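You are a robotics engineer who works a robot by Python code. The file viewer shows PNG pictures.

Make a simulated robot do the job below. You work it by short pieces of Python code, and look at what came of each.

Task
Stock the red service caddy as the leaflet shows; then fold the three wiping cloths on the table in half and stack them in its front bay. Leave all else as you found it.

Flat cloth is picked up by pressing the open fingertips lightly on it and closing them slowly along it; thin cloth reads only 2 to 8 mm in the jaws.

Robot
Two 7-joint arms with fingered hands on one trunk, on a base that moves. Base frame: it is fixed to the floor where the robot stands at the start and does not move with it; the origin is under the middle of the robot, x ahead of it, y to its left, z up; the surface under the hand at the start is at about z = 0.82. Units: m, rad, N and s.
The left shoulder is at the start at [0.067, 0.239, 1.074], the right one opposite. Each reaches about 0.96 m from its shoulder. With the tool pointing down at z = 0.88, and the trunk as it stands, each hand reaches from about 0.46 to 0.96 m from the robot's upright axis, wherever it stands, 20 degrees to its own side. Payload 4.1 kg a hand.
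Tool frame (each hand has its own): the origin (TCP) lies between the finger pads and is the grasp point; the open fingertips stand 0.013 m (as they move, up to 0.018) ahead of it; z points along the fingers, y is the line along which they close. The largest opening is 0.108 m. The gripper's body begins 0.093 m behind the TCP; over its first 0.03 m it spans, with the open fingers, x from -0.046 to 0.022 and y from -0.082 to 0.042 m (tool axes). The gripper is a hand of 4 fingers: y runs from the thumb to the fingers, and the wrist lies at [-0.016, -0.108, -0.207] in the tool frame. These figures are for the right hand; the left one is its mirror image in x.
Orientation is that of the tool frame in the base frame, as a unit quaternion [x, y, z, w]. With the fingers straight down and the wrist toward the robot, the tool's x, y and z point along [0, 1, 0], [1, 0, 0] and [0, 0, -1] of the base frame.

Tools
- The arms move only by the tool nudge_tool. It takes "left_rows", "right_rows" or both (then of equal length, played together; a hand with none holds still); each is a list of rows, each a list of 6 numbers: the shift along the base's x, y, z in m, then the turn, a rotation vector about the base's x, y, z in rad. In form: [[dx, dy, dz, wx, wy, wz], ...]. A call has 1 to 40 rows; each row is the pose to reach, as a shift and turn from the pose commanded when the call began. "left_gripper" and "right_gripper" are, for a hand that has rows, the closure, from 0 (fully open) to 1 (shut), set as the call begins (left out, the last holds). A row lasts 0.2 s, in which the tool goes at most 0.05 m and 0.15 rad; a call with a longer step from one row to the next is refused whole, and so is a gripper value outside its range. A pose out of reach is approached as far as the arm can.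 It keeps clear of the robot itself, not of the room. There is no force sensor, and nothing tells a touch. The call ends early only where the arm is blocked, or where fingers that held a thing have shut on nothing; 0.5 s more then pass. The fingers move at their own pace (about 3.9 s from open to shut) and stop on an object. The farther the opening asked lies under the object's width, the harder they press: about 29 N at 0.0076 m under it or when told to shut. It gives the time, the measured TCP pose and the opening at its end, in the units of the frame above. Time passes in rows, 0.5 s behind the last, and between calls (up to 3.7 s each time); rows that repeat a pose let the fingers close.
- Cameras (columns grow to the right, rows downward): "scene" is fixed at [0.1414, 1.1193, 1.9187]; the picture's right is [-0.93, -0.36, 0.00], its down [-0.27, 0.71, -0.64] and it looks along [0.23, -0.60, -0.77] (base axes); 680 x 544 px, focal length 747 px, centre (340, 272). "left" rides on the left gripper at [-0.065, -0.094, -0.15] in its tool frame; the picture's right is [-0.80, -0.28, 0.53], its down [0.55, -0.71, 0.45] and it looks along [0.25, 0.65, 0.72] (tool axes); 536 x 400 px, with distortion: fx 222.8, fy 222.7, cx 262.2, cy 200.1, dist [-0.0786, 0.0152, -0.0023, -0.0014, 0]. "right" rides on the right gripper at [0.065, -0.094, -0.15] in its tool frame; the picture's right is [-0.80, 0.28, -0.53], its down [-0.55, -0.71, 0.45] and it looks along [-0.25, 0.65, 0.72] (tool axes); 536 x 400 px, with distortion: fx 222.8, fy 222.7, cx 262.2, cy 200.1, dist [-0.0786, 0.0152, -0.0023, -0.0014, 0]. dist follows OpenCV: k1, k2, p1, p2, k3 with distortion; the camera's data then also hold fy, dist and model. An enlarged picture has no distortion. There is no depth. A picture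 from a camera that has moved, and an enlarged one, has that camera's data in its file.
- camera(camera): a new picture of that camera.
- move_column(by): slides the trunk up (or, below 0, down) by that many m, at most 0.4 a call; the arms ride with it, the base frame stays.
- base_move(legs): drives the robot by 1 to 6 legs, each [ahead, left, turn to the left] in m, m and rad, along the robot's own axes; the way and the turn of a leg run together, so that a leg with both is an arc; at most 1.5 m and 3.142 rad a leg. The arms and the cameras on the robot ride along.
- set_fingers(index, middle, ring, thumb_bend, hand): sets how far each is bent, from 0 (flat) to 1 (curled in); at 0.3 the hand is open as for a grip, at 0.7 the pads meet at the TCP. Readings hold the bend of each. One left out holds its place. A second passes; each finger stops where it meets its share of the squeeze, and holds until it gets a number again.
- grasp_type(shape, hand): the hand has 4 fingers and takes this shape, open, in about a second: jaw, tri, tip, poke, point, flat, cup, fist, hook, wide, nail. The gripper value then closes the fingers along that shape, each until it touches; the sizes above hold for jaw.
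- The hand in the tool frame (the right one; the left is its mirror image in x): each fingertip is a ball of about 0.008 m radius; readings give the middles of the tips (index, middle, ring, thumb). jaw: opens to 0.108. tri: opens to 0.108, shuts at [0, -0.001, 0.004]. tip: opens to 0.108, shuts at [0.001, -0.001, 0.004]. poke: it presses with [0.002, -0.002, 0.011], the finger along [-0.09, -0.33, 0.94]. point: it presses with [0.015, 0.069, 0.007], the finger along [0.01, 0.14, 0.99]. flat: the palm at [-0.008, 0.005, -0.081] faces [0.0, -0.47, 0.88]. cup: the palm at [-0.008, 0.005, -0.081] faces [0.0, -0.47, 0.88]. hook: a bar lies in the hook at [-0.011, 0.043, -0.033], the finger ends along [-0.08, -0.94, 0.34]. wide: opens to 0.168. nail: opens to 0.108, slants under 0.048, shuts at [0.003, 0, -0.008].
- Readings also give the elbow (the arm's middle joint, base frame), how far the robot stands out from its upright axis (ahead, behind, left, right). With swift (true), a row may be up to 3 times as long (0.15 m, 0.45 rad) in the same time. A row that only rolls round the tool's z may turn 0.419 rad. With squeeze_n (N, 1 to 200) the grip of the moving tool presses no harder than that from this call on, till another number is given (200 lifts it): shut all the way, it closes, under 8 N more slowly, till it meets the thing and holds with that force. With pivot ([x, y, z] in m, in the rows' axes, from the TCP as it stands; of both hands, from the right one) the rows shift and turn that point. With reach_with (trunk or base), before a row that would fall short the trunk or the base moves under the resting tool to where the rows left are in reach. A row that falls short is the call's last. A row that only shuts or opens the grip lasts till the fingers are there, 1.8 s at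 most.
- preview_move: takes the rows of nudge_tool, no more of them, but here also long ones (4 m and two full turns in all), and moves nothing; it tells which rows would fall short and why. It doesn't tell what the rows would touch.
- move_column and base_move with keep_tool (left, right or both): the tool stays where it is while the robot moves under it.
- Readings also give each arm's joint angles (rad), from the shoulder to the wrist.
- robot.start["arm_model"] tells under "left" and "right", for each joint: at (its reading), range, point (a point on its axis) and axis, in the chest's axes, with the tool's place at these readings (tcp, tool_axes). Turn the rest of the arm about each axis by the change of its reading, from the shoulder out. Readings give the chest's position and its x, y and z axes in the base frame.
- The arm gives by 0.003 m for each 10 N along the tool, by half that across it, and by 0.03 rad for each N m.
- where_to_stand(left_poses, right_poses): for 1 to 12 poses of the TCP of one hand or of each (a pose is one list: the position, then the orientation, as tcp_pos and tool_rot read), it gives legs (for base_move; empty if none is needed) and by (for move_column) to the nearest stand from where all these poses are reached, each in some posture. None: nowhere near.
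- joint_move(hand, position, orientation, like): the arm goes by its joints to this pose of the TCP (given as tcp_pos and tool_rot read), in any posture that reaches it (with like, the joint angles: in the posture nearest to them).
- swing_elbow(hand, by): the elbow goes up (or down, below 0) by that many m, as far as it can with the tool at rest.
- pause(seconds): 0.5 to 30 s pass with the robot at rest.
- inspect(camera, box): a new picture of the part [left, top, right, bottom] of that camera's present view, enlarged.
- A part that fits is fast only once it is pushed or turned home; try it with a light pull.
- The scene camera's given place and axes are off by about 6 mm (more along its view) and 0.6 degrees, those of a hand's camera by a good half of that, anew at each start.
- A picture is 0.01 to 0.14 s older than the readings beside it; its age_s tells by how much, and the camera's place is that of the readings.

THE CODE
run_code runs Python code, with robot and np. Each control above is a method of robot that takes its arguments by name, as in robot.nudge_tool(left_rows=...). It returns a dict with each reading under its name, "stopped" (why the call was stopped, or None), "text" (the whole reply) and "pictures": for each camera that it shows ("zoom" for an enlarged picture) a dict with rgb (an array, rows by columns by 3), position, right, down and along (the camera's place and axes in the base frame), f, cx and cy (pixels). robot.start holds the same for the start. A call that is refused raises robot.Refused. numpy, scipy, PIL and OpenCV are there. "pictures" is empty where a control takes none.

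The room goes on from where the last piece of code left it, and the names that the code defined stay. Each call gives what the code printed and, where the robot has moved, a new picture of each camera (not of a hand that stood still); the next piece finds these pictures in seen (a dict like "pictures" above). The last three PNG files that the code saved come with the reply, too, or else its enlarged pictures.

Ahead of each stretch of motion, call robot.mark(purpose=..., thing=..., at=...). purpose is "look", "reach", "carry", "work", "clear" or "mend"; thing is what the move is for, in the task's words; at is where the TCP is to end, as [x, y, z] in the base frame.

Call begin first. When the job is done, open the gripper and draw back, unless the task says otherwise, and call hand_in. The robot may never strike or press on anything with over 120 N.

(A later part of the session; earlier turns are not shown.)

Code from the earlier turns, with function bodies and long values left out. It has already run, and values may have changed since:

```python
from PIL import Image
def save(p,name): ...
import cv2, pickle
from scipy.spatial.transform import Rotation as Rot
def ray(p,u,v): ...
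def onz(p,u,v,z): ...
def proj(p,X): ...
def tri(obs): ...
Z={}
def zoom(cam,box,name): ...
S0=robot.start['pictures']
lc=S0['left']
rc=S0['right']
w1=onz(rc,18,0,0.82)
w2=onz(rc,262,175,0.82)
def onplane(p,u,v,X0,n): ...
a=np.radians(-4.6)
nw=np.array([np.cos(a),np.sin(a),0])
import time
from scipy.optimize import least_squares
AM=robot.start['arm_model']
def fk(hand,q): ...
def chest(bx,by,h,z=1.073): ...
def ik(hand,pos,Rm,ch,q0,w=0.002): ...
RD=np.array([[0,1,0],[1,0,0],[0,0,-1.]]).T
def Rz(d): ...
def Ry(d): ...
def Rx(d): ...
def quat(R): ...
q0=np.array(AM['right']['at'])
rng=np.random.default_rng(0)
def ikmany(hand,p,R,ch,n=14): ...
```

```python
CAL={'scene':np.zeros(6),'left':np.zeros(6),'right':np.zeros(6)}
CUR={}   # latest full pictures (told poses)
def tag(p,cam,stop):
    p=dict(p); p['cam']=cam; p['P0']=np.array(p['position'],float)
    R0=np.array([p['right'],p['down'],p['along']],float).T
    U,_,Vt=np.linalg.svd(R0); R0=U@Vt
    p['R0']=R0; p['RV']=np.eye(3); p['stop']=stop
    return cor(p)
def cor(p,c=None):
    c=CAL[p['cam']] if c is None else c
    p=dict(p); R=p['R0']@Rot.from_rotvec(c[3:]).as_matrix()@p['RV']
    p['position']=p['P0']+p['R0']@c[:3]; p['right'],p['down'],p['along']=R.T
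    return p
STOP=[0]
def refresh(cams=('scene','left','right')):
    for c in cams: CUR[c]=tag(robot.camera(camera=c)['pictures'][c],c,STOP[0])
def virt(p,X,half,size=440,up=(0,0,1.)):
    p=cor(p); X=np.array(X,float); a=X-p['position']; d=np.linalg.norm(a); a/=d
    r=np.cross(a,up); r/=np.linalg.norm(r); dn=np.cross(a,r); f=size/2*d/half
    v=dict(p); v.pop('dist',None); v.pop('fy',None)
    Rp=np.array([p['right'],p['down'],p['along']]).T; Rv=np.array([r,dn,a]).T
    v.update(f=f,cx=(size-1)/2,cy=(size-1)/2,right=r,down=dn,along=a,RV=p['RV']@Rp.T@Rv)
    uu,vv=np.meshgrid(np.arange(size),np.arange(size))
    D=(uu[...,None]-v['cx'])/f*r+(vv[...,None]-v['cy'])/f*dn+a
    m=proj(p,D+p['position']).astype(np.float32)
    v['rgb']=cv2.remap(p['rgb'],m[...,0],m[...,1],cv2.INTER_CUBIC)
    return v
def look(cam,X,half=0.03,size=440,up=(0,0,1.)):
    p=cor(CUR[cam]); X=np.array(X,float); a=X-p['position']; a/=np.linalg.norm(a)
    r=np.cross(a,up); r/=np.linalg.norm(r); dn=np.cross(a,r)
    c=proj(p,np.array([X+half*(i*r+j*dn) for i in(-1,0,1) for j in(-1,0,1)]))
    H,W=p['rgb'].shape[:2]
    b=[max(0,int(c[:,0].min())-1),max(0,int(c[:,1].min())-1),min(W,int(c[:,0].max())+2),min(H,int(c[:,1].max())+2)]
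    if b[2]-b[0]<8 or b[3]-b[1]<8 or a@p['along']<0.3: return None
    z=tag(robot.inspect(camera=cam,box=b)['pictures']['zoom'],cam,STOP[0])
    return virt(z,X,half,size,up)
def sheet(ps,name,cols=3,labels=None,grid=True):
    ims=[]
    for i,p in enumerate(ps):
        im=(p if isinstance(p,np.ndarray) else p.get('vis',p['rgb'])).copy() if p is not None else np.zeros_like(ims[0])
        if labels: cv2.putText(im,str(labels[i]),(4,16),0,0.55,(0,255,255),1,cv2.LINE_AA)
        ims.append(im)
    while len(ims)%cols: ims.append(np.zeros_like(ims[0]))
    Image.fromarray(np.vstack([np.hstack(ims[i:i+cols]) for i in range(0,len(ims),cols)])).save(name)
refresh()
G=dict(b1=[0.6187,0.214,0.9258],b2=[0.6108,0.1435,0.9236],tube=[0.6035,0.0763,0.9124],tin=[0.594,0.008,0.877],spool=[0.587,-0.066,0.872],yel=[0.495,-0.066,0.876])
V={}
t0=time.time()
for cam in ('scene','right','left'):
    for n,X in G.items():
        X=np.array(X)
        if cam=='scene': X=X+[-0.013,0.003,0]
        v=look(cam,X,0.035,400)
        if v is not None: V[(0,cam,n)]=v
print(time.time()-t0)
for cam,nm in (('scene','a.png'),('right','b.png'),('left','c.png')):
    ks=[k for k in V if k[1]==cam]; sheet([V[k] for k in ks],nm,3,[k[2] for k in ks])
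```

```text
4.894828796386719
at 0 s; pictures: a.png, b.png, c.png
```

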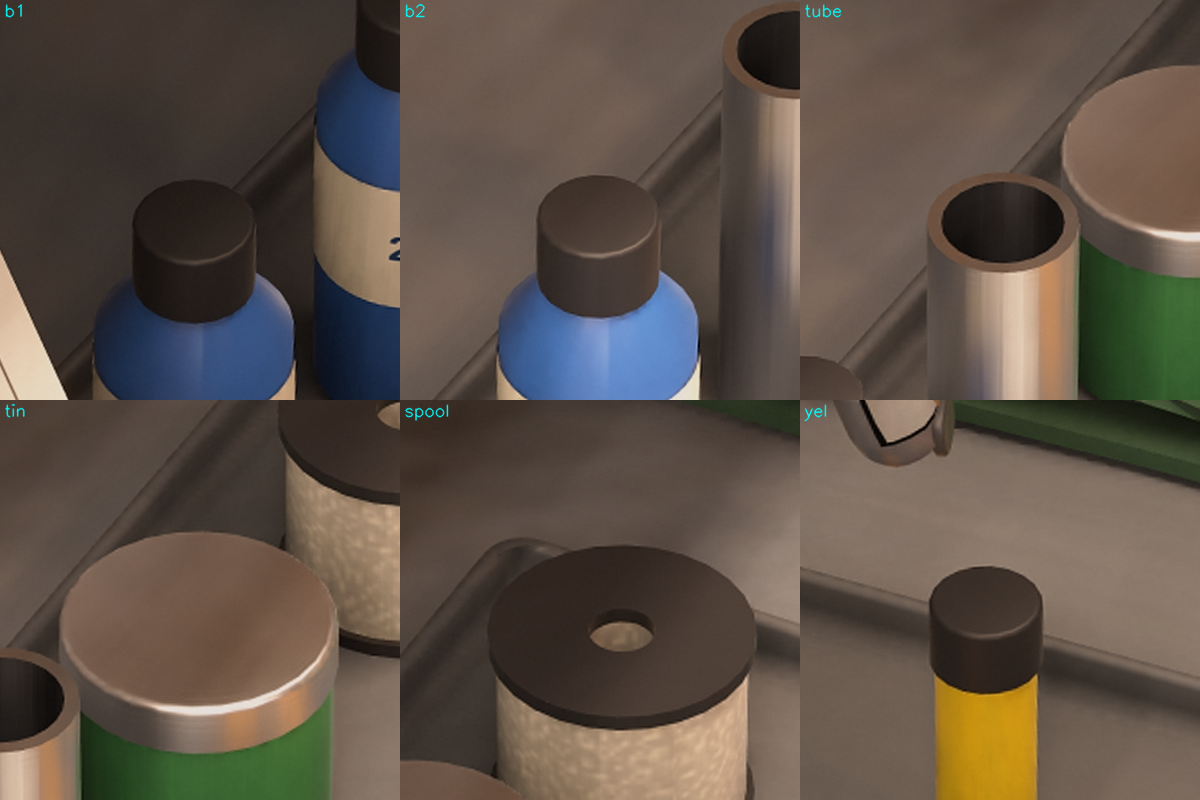

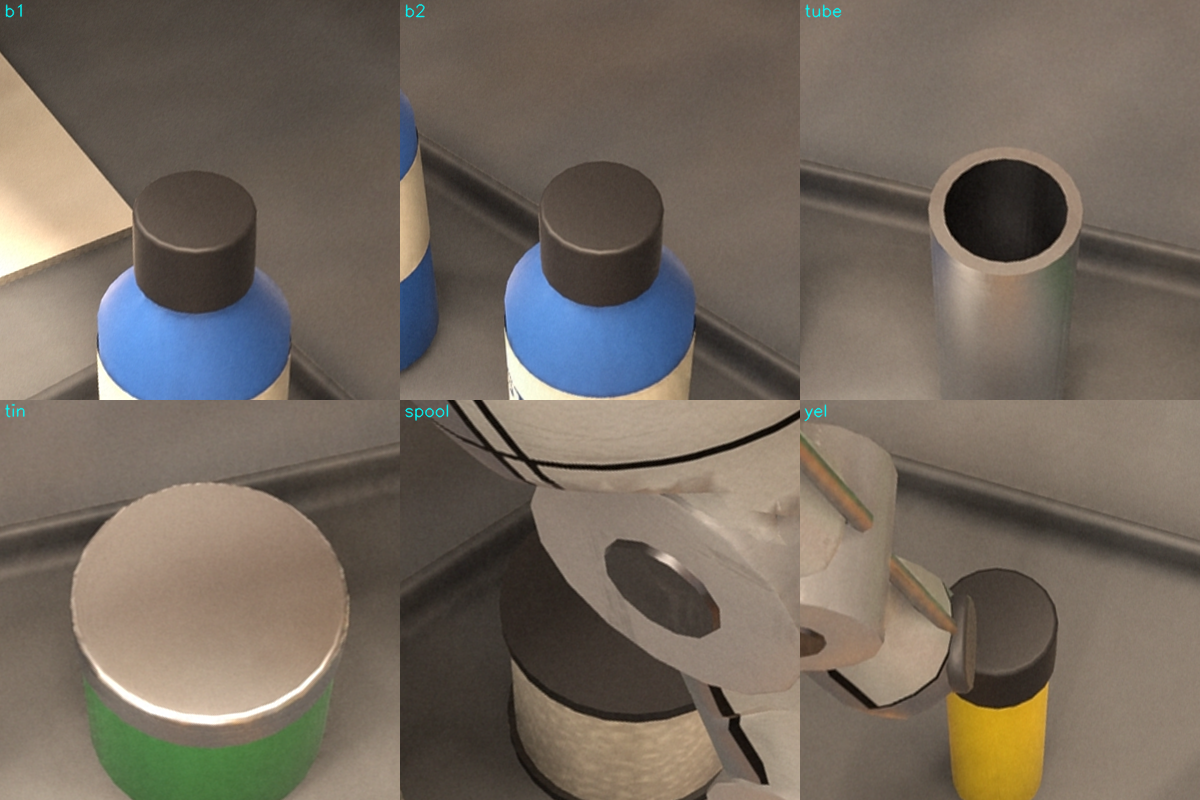

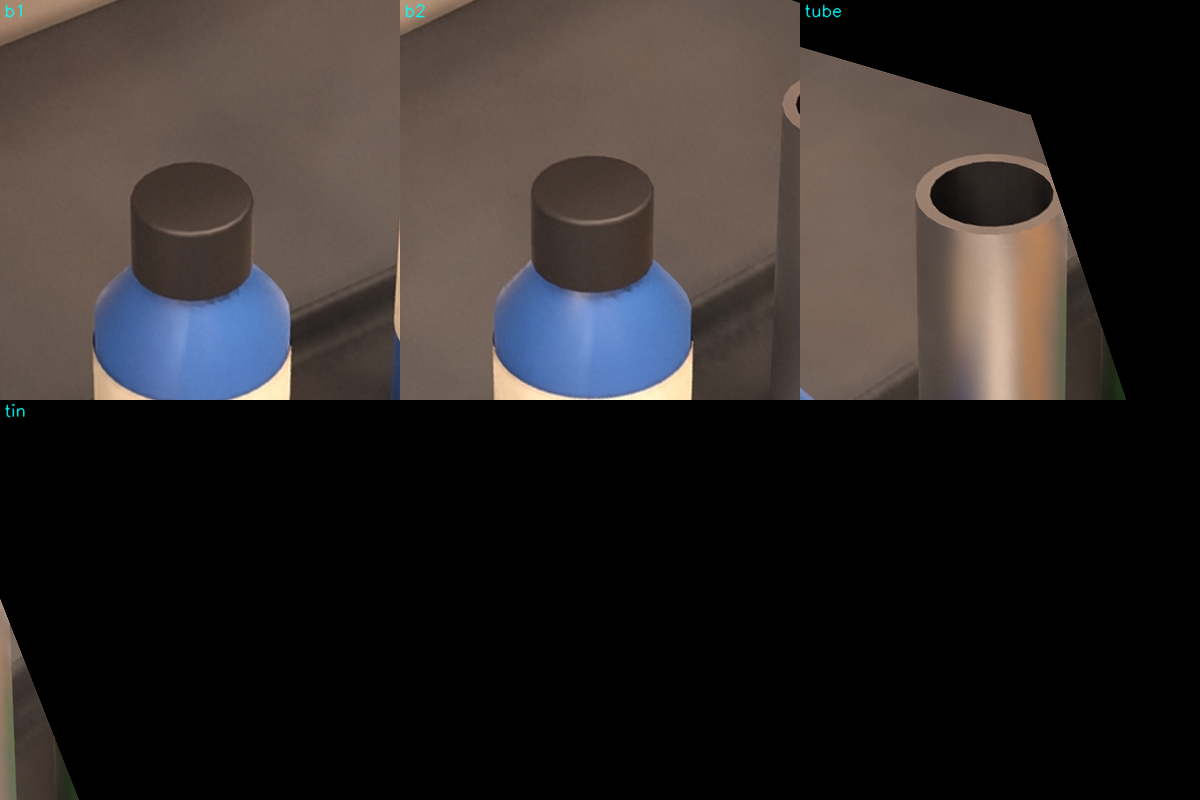

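```python
OBS=[]  # (name, picture, u, v, sigma_px)
def ob(k,u,v,name=None,s=1.5): OBS.append((name or k[2],{a:b for a,b in V[k].items() if a not in('rgb','vis')},u,v,s))
for n,uv in dict(b1=(194.5,222),b2=(199,217),tube=(203,222),tin=(199,223),spool=(222,230),yel=(186,203)).items(): ob((0,'scene',n),*uv)
for n,uv in dict(b1=(195,210.5),b2=(202,206),tube=(206,210.5),tin=(210,203),yel=(202,220)).items(): ob((0,'right',n),*uv)
for n,uv in dict(b1=(192.5,199),b2=(193,190),tube=(192,194)).items(): ob((0,'left',n),*uv)
G.update(p1=[0.535,0.233,0.838],p2=[0.53,0.185,0.838],p3=[0.525,0.137,0.838],f1=[0.511,0.079,0.837],f2=[0.504,0.024,0.837])
def tips(r,hand):
    R=Rot.from_quat(r[hand+'_tool_rot']).as_matrix(); return np.array(r[hand+'_tcp_pos'])+np.array(r[hand+'_fingertips'])@R.T
for n in ('p1','p2','p3','f1','f2'):
    for cam in ('right','left','scene'):
        X=np.array(G[n])+([-0.013,0.003,-0.004] if cam=='scene' else 0)
        if (cam=='left' and n[0]=='f') or (cam=='scene' and n[0]=='p'): continue
        V[(0,cam,n)]=look(cam,X,0.0525,400)
for h in ('left','right'):
    T=tips(robot.start,h)
    V[(0,'scene',h+'th')]=look('scene',T[3],0.035,400)
    V[(0,h,h+'th')]=look(h,T[3],0.035,400)
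sheet([V[(0,c,n)] for c in('right','left') for n in('p1','p2','p3')],'a.png',3)
sheet([V[(0,c,n)] for c in('right','scene') for n in('f1','f2')],'b.png',2)
sheet([V[(0,'scene','leftth')],V[(0,'scene','rightth')],V[(0,'left','leftth')],V[(0,'right','rightth')]],'c.png',2)
```

```text
at 0 s; pictures: a.png, b.png, c.png
```

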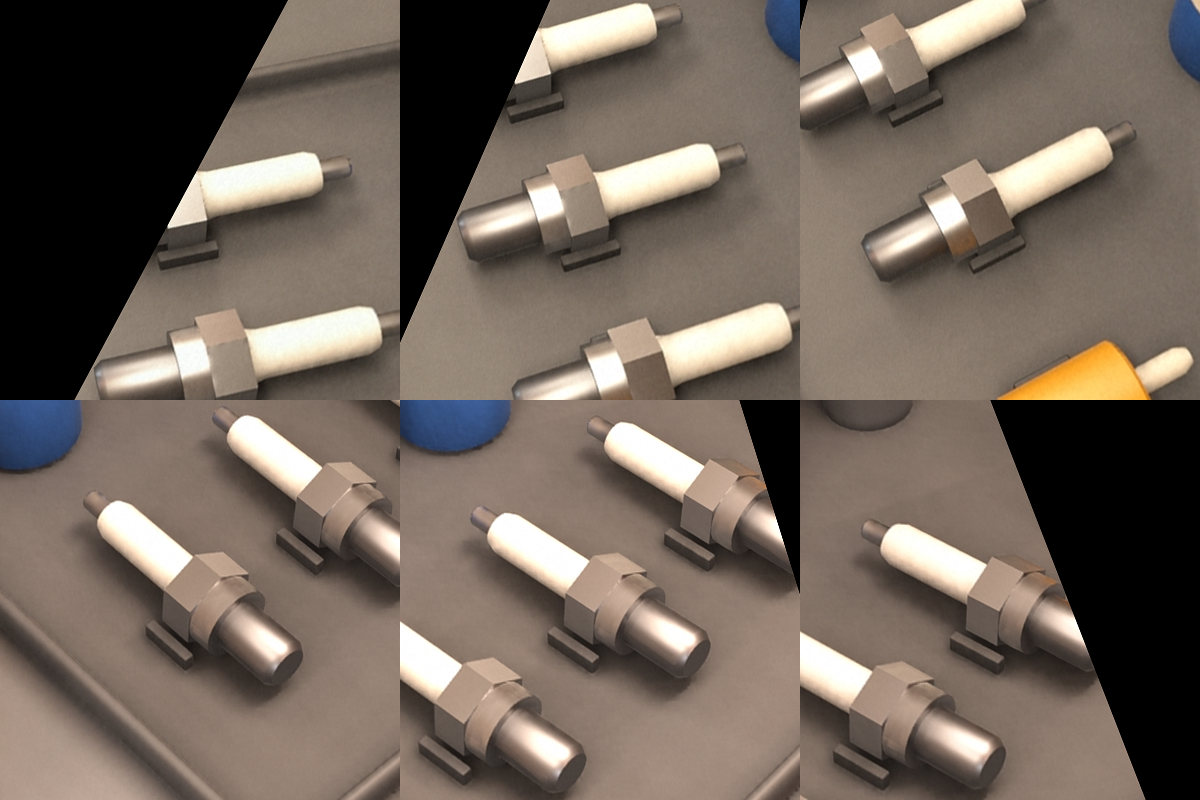

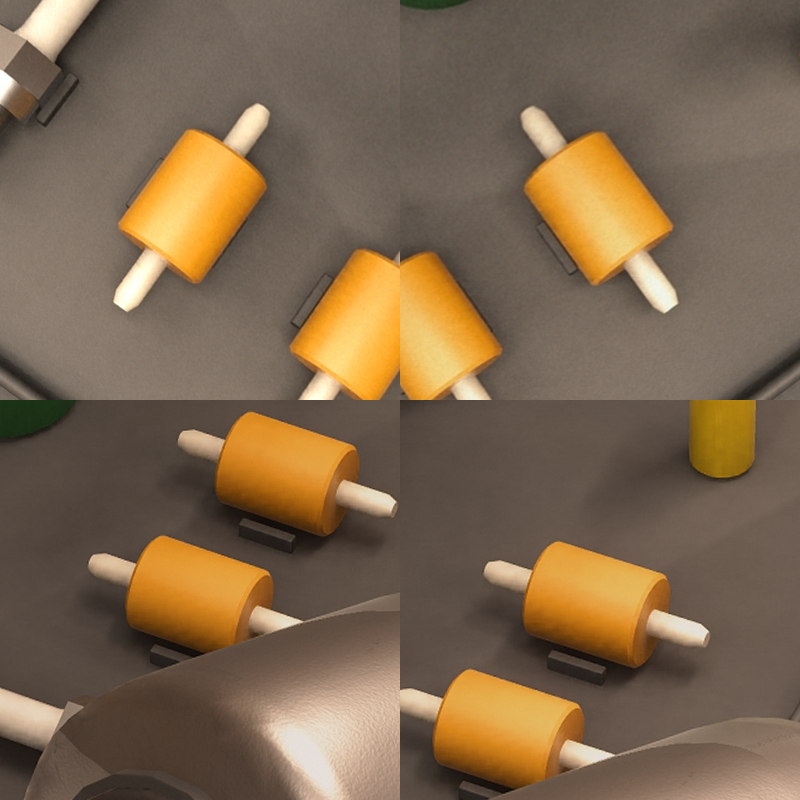

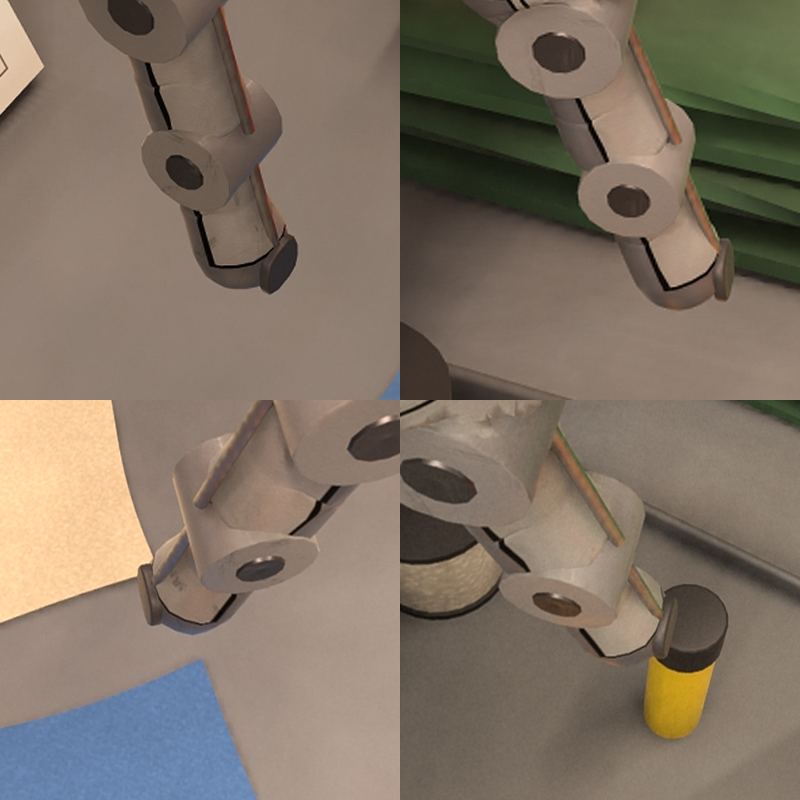

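```python
for k,uv,nm in [((0,'right','p1'),(351,167),'p1t'),((0,'right','p2'),(345,153),'p2t'),((0,'right','p3'),(333,130),'p3t'),((0,'right','p2'),(63,238),'p2b'),((0,'right','p3'),(73,260),'p3b'),
  ((0,'left','p1'),(90,97),'p1t'),((0,'left','p2'),(77,114),'p2t'),((0,'left','p3'),(67,127),'p3t'),((0,'left','p2'),(299,260),'p2b'),((0,'left','p1'),(290,266),'p1b'),
  ((0,'right','f1'),(261,106),'f1t'),((0,'right','f1'),(120,307),'f1b'),((0,'right','f2'),(127,109),'f2t'),((0,'right','f2'),(271,309),'f2b'),
  ((0,'scene','f1'),(92,163),'f1t'),((0,'scene','f2'),(87,171),'f2t'),((0,'scene','f2'),(306,238),'f2b')]: ob(k,*uv,name=nm,s=2)
ob((0,'scene','leftth'),241,244,s=3); ob((0,'scene','rightth'),276,264,s=3); ob((0,'left','leftth'),194,190,s=3); ob((0,'right','rightth'),223,219,s=3)
PRI={'leftth':(tips(robot.start,'left')[3],0.001),'rightth':(tips(robot.start,'right')[3],0.001)}
PT={}; DP={}
def BA(verbose=True,st=0.0005,sr=0.001):
    from collections import Counter
    cnt=Counter(o[0] for o in OBS); names=[n for n in cnt if cnt[n]>1 or n in PRI]
    obs=[o for o in OBS if o[0] in names]
    stops=sorted({(o[1]['stop'],o[1]['cam']) for o in obs if o[1]['cam']!='scene'})
    cams=['scene','left','right']
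    X0=[]
    for n in names:
        oo=[(cor(o[1]),o[2],o[3]) for o in obs if o[0]==n]
        X0.append(PT[n] if n in PT else PRI[n][0] if n in PRI else tri(oo)[0])
    x0=np.r_[np.concatenate([CAL[c] for c in cams]),np.concatenate([DP.get(s,np.zeros(6)) for s in stops]),np.ravel(X0)]
    ns=len(stops); ni={n:i for i,n in enumerate(names)}; si={s:i for i,s in enumerate(stops)}
    sig={'scene':np.r_[.005,.005,.01,.008,.008,.008],'left':np.r_[[.003]*3,[.005]*3],'right':np.r_[[.003]*3,[.005]*3]}
    P0=np.array([o[1]['P0'] for o in obs]);R0=np.array([o[1]['R0'] for o in obs]);RV=np.array([o[1]['RV'] for o in obs])
    F=np.array([[o[1]['f'],o[1]['cx'],o[1]['cy'],o[2],o[3],o[4]] for o in obs])
    ci=np.array([cams.index(o[1]['cam']) for o in obs]); sj=np.array([si.get((o[1]['stop'],o[1]['cam']),ns) for o in obs]); pj=np.array([ni[o[0]] for o in obs])
    def f(x):
        C=x[:18].reshape(3,6); D=x[18:18+6*ns].reshape(ns,6); X=x[18+6*ns:].reshape(-1,3)
        c=C[ci]+np.vstack([D,np.zeros(6)])[sj]
        R=R0@Rot.from_rotvec(c[:,3:]).as_matrix()@RV; pos=P0+np.einsum('nij,nj->ni',R0,c[:,:3])
        y=np.einsum('nji,nj->ni',R,X[pj]-pos)
        e=np.c_[(F[:,1]+F[:,0]*y[:,0]/y[:,2]-F[:,3])/F[:,5],(F[:,2]+F[:,0]*y[:,1]/y[:,2]-F[:,4])/F[:,5]]
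        return np.r_[e.ravel(),np.concatenate([C[i]/sig[c] for i,c in enumerate(cams)]),(D/np.r_[[st]*3,[sr]*3]).ravel(),np.concatenate([(X[ni[n]]-PRI[n][0])/PRI[n][1] for n in PRI if n in ni])]
    s=least_squares(f,x0,x_scale=0.001,loss='soft_l1',f_scale=3)
    x=s.x; cov=np.linalg.inv(s.jac.T@s.jac); sd=np.sqrt(np.diag(cov))
    for i,c in enumerate(cams): CAL[c]=x[6*i:6*i+6].copy()
    for i,k in enumerate(stops): DP[k]=x[18+6*i:24+6*i].copy()
    for i,n in enumerate(names): PT[n]=x[18+6*ns+3*i:21+6*ns+3*i].copy()
    e=s.fun[:2*len(obs)].reshape(-1,2)
    print('rms',np.sqrt((e**2).mean()).round(2),'bad',[(o[0],o[1]['cam'],o[1]['stop'],(ee*o[4]).round(1).tolist()) for o,ee in zip(obs,e) if np.abs(ee).max()>2.5])
    if verbose:
        for i,c in enumerate(cams): print(c,CAL[c]*1000,'sd',(sd[6*i:6*i+6]*1000).round(1))
        for k in stops: print(k,(DP[k]*1000).round(1))
        for i,n in enumerate(names): print(n,PT[n],(sd[18+6*ns+3*i:21+6*ns+3*i]*1000).round(1))
BA()
robot.mark(purpose='reach',thing='first oil bottle (stand back so that tray and caddy are both in reach)',at=[0.402,0.091,0.966])
LAST=robot.base_move(legs=[[-0.16,0.10,0]]); print(LAST['text']); STOP[0]+=1
```

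```text
rms 0.27 bad []
scene [ 0.695  -0.9135 -1.7465  6.5471 -7.9666 -4.1661] sd [3.3 3.6 5.7 2.9 2.7 3.8]
left [ 1.0449 -0.3606  0.7195  1.7639  1.747   0.1135] sd [1.2 1.5 1.5 3.9 3.3 2.6]
right [ 2.1629 -1.9298  3.1547  0.9444  0.1185 -2.4939] sd [1.2 1.4 1.5 4.  3.9 3. ]
(0, 'left') [ 0.  -0.   0.   0.1  0.1  0. ]
(0, 'right') [ 0.1 -0.1  0.1  0.   0.  -0.1]
b1 [0.621  0.212  0.9241] [1.2 1.1 1.6]
b2 [0.6132 0.1407 0.9237] [1.2 1.2 1.5]
tube [0.6056 0.0734 0.912 ] [1.2 1.3 1.6]
tin [0.5972 0.0049 0.8767] [1.3 1.4 1.8]
yel [ 0.4965 -0.0559  0.8922] [1.1 1.6 1.8]
p1t [0.5796 0.2256 0.8401] [1.4 1.2 2. ]
p2t [0.5742 0.1783 0.8398] [1.3 1.2 2. ]
p3t [0.569  0.1307 0.8397] [1.3 1.3 2. ]
p2b [0.4969 0.187  0.8396] [1.1 1.2 1.9]
f1t [0.544  0.075  0.8407] [1.2 1.3 1.9]
f2t [0.5384 0.0206 0.8393] [1.2 1.5 2. ]
f2b [0.4748 0.0279 0.84  ] [1.1 1.4 1.9]
leftth [0.3794 0.5183 1.0459] [0.9 0.9 0.9]
rightth [ 0.5001 -0.0154  0.964 ] [0.9 0.9 0.9]
t: 2.1
left_tcp_pos: [0.2808, 0.6116, 1.0468]
left_tool_rot: [0.707, 0.708, -0.002, -0.001]
left_width: 0.1075
left_shape: jaw
left_bend: [0.3, 0.3, 0.3, 0.3]
left_fingertips: [[-0.009, 0.0616, 0.004], [0.0098, 0.0616, 0.0036], [0.0279, 0.0618, 0.0013], [0.007, -0.0611, 0.0017]]
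left_joint angles: [-0.147, 1.463, 0.78, 2.251, 1.529, -1.595, 0.571]
left_elbow: [-0.091, 0.723, 1.052]
right_tcp_pos: [0.4031, 0.0913, 0.9654]
right_tool_rot: [0.706, 0.708, -0.003, 0.0]
right_width: 0.1078
right_shape: jaw
right_bend: [0.3, 0.3, 0.3, 0.3]
right_fingertips: [[0.0088, 0.0614, 0.0041], [-0.0099, 0.061, 0.0038], [-0.0281, 0.0622, -0.0001], [-0.0063, -0.0611, 0.0016]]
right_joint angles: [1.618, 0.754, -1.129, 1.89, -1.991, 1.625, -1.705]
right_elbow: [0.289, -0.259, 1.166]
trunk travel left (down, up): [-0.58, 0.36]
robot x, y, heading: [-0.1586, 0.0994, 0.001]
stands out: [0.64, 0.29, 0.7, 0.42]
chest position: [-0.1555, 0.1015, 1.073]
chest axes: [[1.0, 0.0016, -0.0035], [-0.0016, 1.0, -0.0016], [0.0035, 0.0016, 1.0]]
at 2 s; pictures: scene, right, left
```

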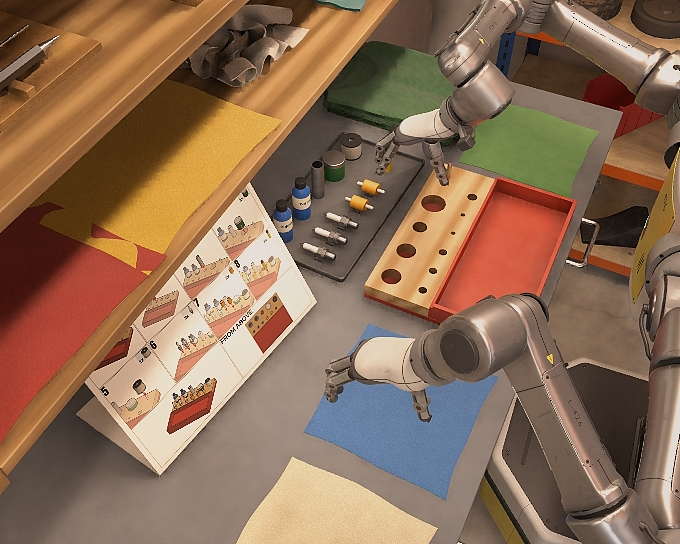

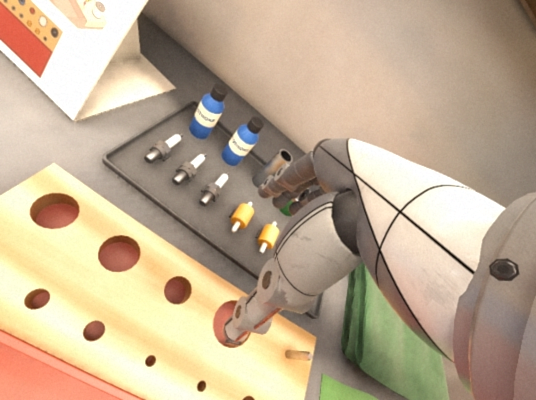

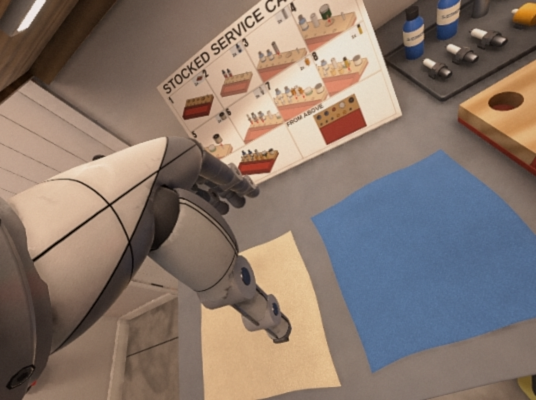

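```python
refresh()
zoom('left',[150,40,290,180],'a'); zoom('left',[0,0,130,130],'b'); zoom('scene',[235,280,310,365],'c')
```

```text
at 2 s; pictures: a.png, b.png, c.png
```

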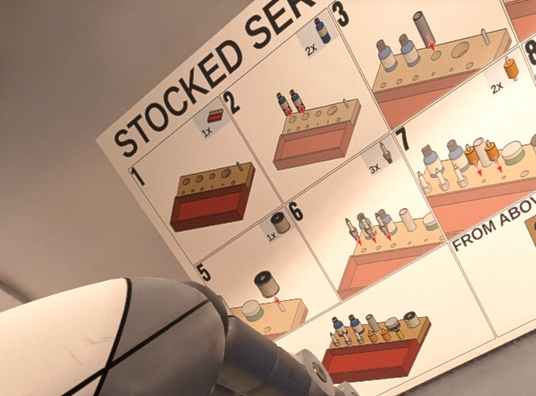

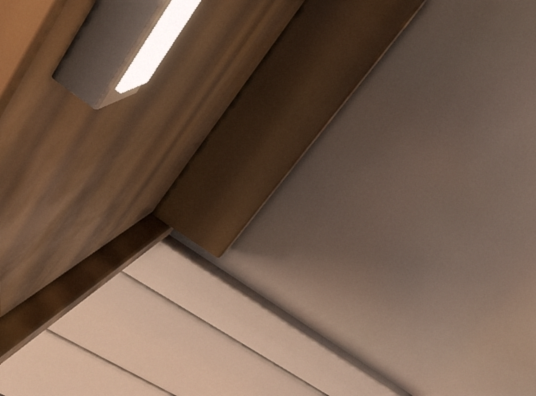

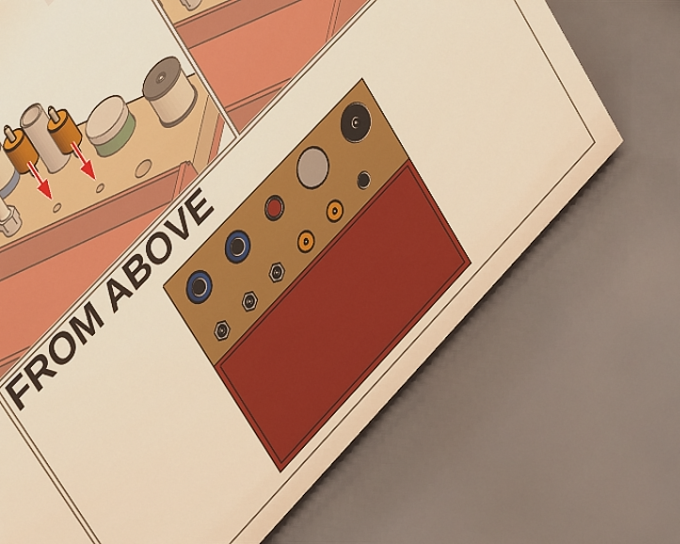

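```python
sc=cor(CUR['scene'])
H0={n:onz(sc,u,v,0.853) for n,(u,v) in dict(hb1=(391,276),hb2=(406,251),htube=(419,226),htin=(433,203),peg=(448,179),hp1=(423,290),hp2=(433,270),hp3=(443,252),hf1=(453,233),hf2=(462,215),hy=(472,197)).items()}
for n in H0: print(n,H0[n])
for cam,nm in (('scene','a.png'),('right','b.png')):
    for n,X in H0.items(): V[(1,cam,n)]=look(cam,X,0.03,300,up=(0,0,1.))
    ks=[k for k in V if k[:2]==(1,cam) and V[k] is not None]; sheet([V[k] for k in ks],nm,4,[k[2] for k in ks])
```

```text
hb1 [0.3848 0.2496 0.853 ]
hb2 [0.3784 0.1797 0.853 ]
htube [0.3753 0.107  0.853 ]
htin [0.3684 0.0347 0.853 ]
peg [ 0.3601 -0.0455  0.853 ]
hp1 [0.3191 0.2601 0.853 ]
hp2 [0.3161 0.207  0.853 ]
hp3 [0.3115 0.1564 0.853 ]
hf1 [0.3075 0.101  0.853 ]
hf2 [0.3043 0.0465 0.853 ]
hy [ 0.2991 -0.0111  0.853 ]
at 2 s; pictures: a.png, b.png
```

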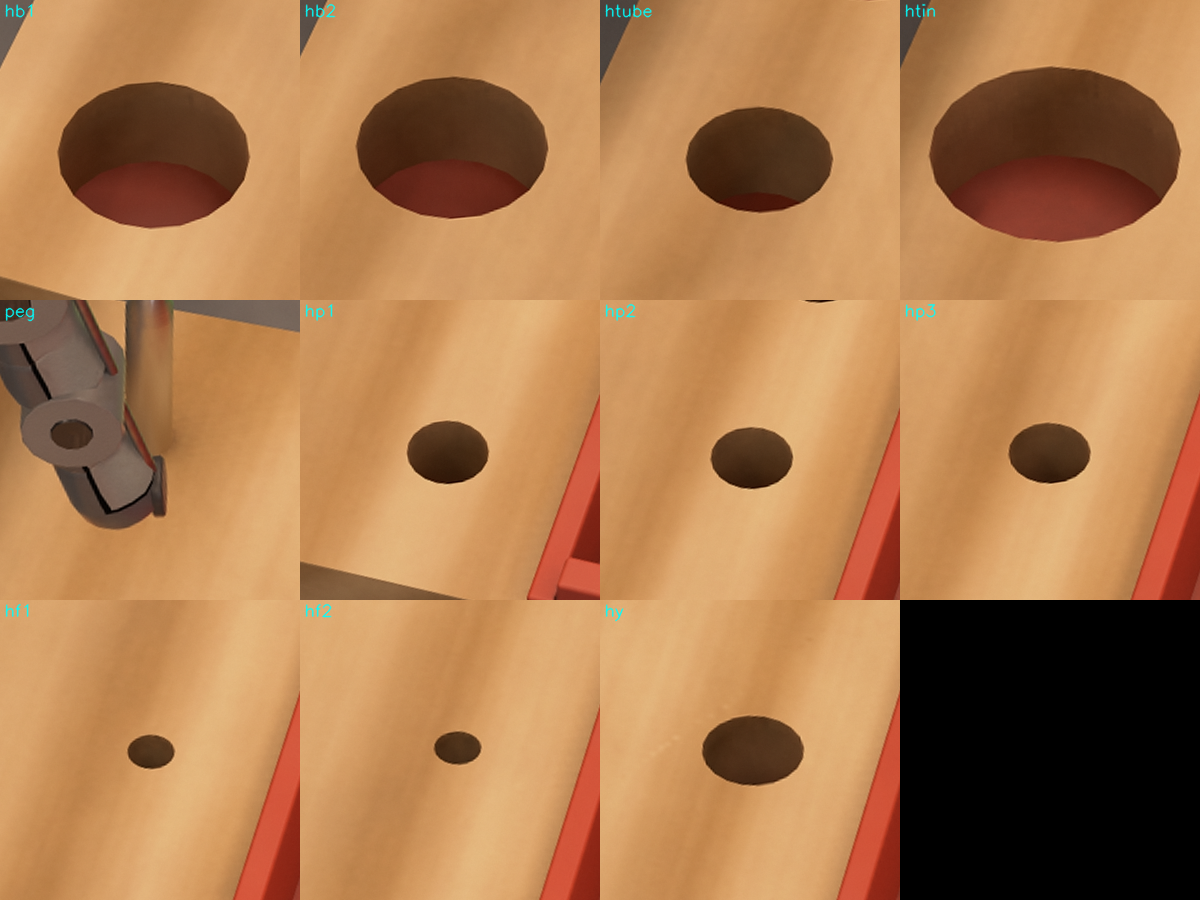

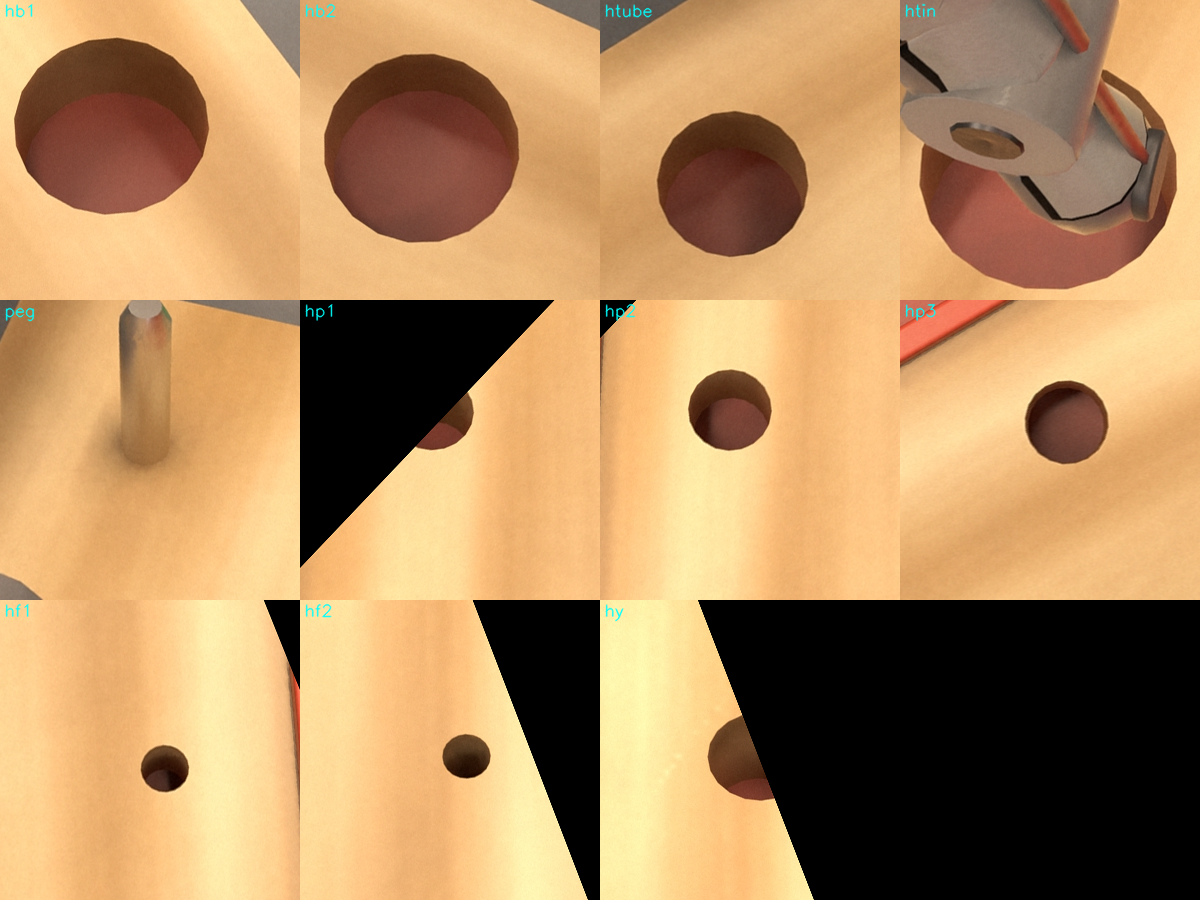

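```python
from scipy.ndimage import map_coordinates, gaussian_filter
def holefit(p,X,r,sign=1,ws=(25,8,4,3),mask=None,fixr=False):
    p=cor(p); g=gaussian_filter(p['rgb'].astype(float).sum(2),1.0); X=np.array(X,float)
    th=np.linspace(0,2*np.pi,120,endpoint=False); e=np.c_[np.cos(th),np.sin(th),0*th]
    for w in ws:
        a=proj(p,X+r*e); t=np.roll(a,-1,0)-np.roll(a,1,0); n=np.c_[t[:,1],-t[:,0]]; n/=np.linalg.norm(n,axis=1)[:,None]
        n*=np.sign(((a-a.mean(0))*n).sum(1))[:,None]
        s=np.arange(-w,w+.01,.25); q=a[:,None]+s[None,:,None]*n[:,None]
        pr=map_coordinates(g,[q[...,1],q[...,0]],order=1,mode='nearest'); d=np.gradient(pr,axis=1)
        d=np.abs(d) if sign==0 else sign*d
        j=d.argmax(1); m=d.max(1); E=a+s[j][:,None]*n; ok=m>0.35*np.median(m)
        if mask is not None: ok&=mask(E)
        W=np.array([onz(p,u,v,X[2]) for u,v in E[ok]])
        so=least_squares(lambda x:np.linalg.norm(W[:,:2]-x[:2],axis=1)-(r if fixr else x[2]),np.r_[X[:2],r],loss='cauchy',f_scale=0.0002,x_scale=0.001)
        X[:2]=so.x[:2]; r=r if fixr else so.x[2]
    return X,r,float(np.mean(np.abs(so.fun)<0.0003))
HR=dict(hb1=.019,hb2=.019,htube=.0146,htin=.025,hp1=.0081,hp2=.0081,hp3=.0081,hf1=.0047,hf2=.0047,hy=.0101)
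guess={'hb1':(112,126),'hb2':(122,148),'htube':(132,184),'hp2':(130,110),'hp3':(167,122),'hf1':(165,168),'hf2':(166,156),'htin':(148,168)}
for cam in ('scene','right'):
    for n in HR:
        if cam=='right' and n not in guess: continue
        p=cor(V[(1,cam,n)]); X=H0[n] if cam=='scene' else onz(p,*guess[n],0.856)
        X,r,q=holefit(p,X,HR[n],ws=(12,6,3) ); uv=proj(p,X); print(cam,n,X,round(r*2000,1),round(q,2),uv.round(1))
        if q>0.5: ob((1,cam,n),*uv,s=1.0)
BA()
for cam in ('right','left'):
    for n in ('b1','b2','tube'): V[(1,cam,n)]=look(cam,PT[n],0.035,400)
sheet([V[(1,c,n)] for c in('right','left') for n in('b1','b2','tube')],'a.png',3)
for cam in ('right','left','scene'):
    for n in ('p1','p2','p3'): V[(1,cam,n)]=look(cam,np.array(G[n])+[0.003,-0.002,0.002],0.0525,400)
sheet([V[(1,c,n)] for c in('right','left','scene') for n in('p1','p2','p3')],'b.png',3)
for h in('left','right'):
    PRI[h+'th1']=(tips(LAST,h)[3],0.001); V[(1,'scene',h+'th1')]=look('scene',PRI[h+'th1'][0],0.035,400)
V[(1,'left','hb1')]=look('left',PT['hb1'],0.035,400)
for c in('scene','right'): V[(1,c,'pegt')]=look(c,H0['peg']+[0,0,0.035],0.035,400)
sheet([V[(1,'scene','leftth1')],V[(1,'scene','rightth1')],V[(1,'left','hb1')],V[(1,'scene','pegt')],V[(1,'right','pegt')]],'c.png',3)
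```

```text
scene hb1 [0.3838 0.2506 0.853 ] 38.1 1.0 [153.2 154. ]
scene hb2 [0.3782 0.1789 0.853 ] 38.1 1.0 [151.7 146.6]
scene htube [0.3729 0.1092 0.853 ] 29.2 1.0 [158.9 158.8]
scene htin [0.3673 0.0355 0.853 ] 50.0 1.0 [154.6 152.8]
scene hp1 [0.3194 0.2607 0.853 ] 16.3 1.0 [147.3 151.8]
scene hp2 [0.3154 0.209  0.853 ] 16.3 1.0 [151.4 157.4]
scene hp3 [0.3115 0.1572 0.853 ] 16.3 1.0 [149.1 152.6]
scene hf1 [0.3072 0.1015 0.853 ] 9.3 1.0 [150.6 151.3]
scene hf2 [0.3029 0.0457 0.853 ] 9.3 1.0 [157.2 147.5]
scene hy [ 0.2985 -0.0111  0.853 ] 20.2 1.0 [152.5 150. ]
right hb1 [0.3813 0.2577 0.856 ] 38.7 1.0 [111.  123.2]
right hb2 [0.3763 0.1849 0.856 ] 38.5 1.0 [121. 146.]
right htube [0.3714 0.1144 0.856 ] 29.4 1.0 [132.1 182.4]
right htin [0.3663 0.0401 0.856 ] 50.3 1.0 [147.9 168.9]
right hp2 [0.3124 0.2146 0.856 ] 16.4 1.0 [129.4 109.4]
right hp3 [0.3089 0.1621 0.856 ] 16.4 1.0 [166.2 121.8]
right hf1 [0.3051 0.1057 0.856 ] 9.4 1.0 [164.4 168.1]
right hf2 [0.3013 0.0494 0.856 ] 9.4 1.0 [166.  155.7]
rms 0.29 bad []
scene [ 1.2744 -3.8975 -8.1186  3.9351 -8.2774 -6.3731] sd [3.2 3.3 4.3 2.6 2.5 3. ]
left [ 1.4516  0.1645  0.9807  2.6562  0.331  -0.0907] sd [1.2 1.5 1.5 3.9 3.2 2.6]
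right [ 1.8186 -2.3349  4.1557 -2.9162  3.5661 -0.9724] sd [1.1 1.4 1.4 3.6 3.5 2.9]
(0, 'left') [ 0.   0.   0.   0.1  0.  -0. ]
(0, 'right') [ 0.  -0.   0.1  0.2 -0.2 -0.7]
(1, 'right') [ 0.  -0.1  0.  -0.3  0.3  0.6]
b1 [0.6223 0.2113 0.9226] [1.  1.1 1.4]
b2 [0.6143 0.1399 0.9224] [1.  1.1 1.4]
tube [0.6066 0.0726 0.9107] [1.  1.2 1.4]
tin [0.5981 0.0038 0.8751] [1.1 1.3 1.6]
yel [ 0.4967 -0.0562  0.892 ] [1.1 1.5 1.7]
p1t [0.581  0.225  0.8381] [1.2 1.1 1.8]
p2t [0.5754 0.1776 0.8381] [1.2 1.2 1.8]
p3t [0.57  0.13  0.838] [1.2 1.2 1.8]
p2b [0.4978 0.1866 0.8379] [1.1 1.2 1.8]
f1t [0.5446 0.0742 0.8392] [1.1 1.3 1.7]
f2t [0.539  0.0197 0.8379] [1.2 1.4 1.9]
f2b [0.4751 0.0273 0.8391] [1.1 1.3 1.8]
leftth [0.3792 0.5183 1.0456] [0.8 0.9 0.9]
rightth [ 0.5003 -0.0154  0.9642] [0.9 0.9 0.9]
hb1 [0.3817 0.2556 0.8586] [0.9 1.2 1.6]
hb2 [0.3764 0.1838 0.8585] [0.9 1.3 1.7]
htube [0.3712 0.1142 0.8583] [1.  1.5 1.8]
htin [0.3658 0.0407 0.8584] [1.  1.8 2.1]
hp2 [0.3135 0.2135 0.8584] [1.  1.3 1.6]
hp3 [0.3097 0.1617 0.8581] [1.  1.4 1.7]
hf1 [0.3056 0.1058 0.8579] [1.  1.5 1.8]
hf2 [0.3015 0.0498 0.8575] [1.1 1.7 2. ]
at 2 s; pictures: a.png, b.png, c.png
```

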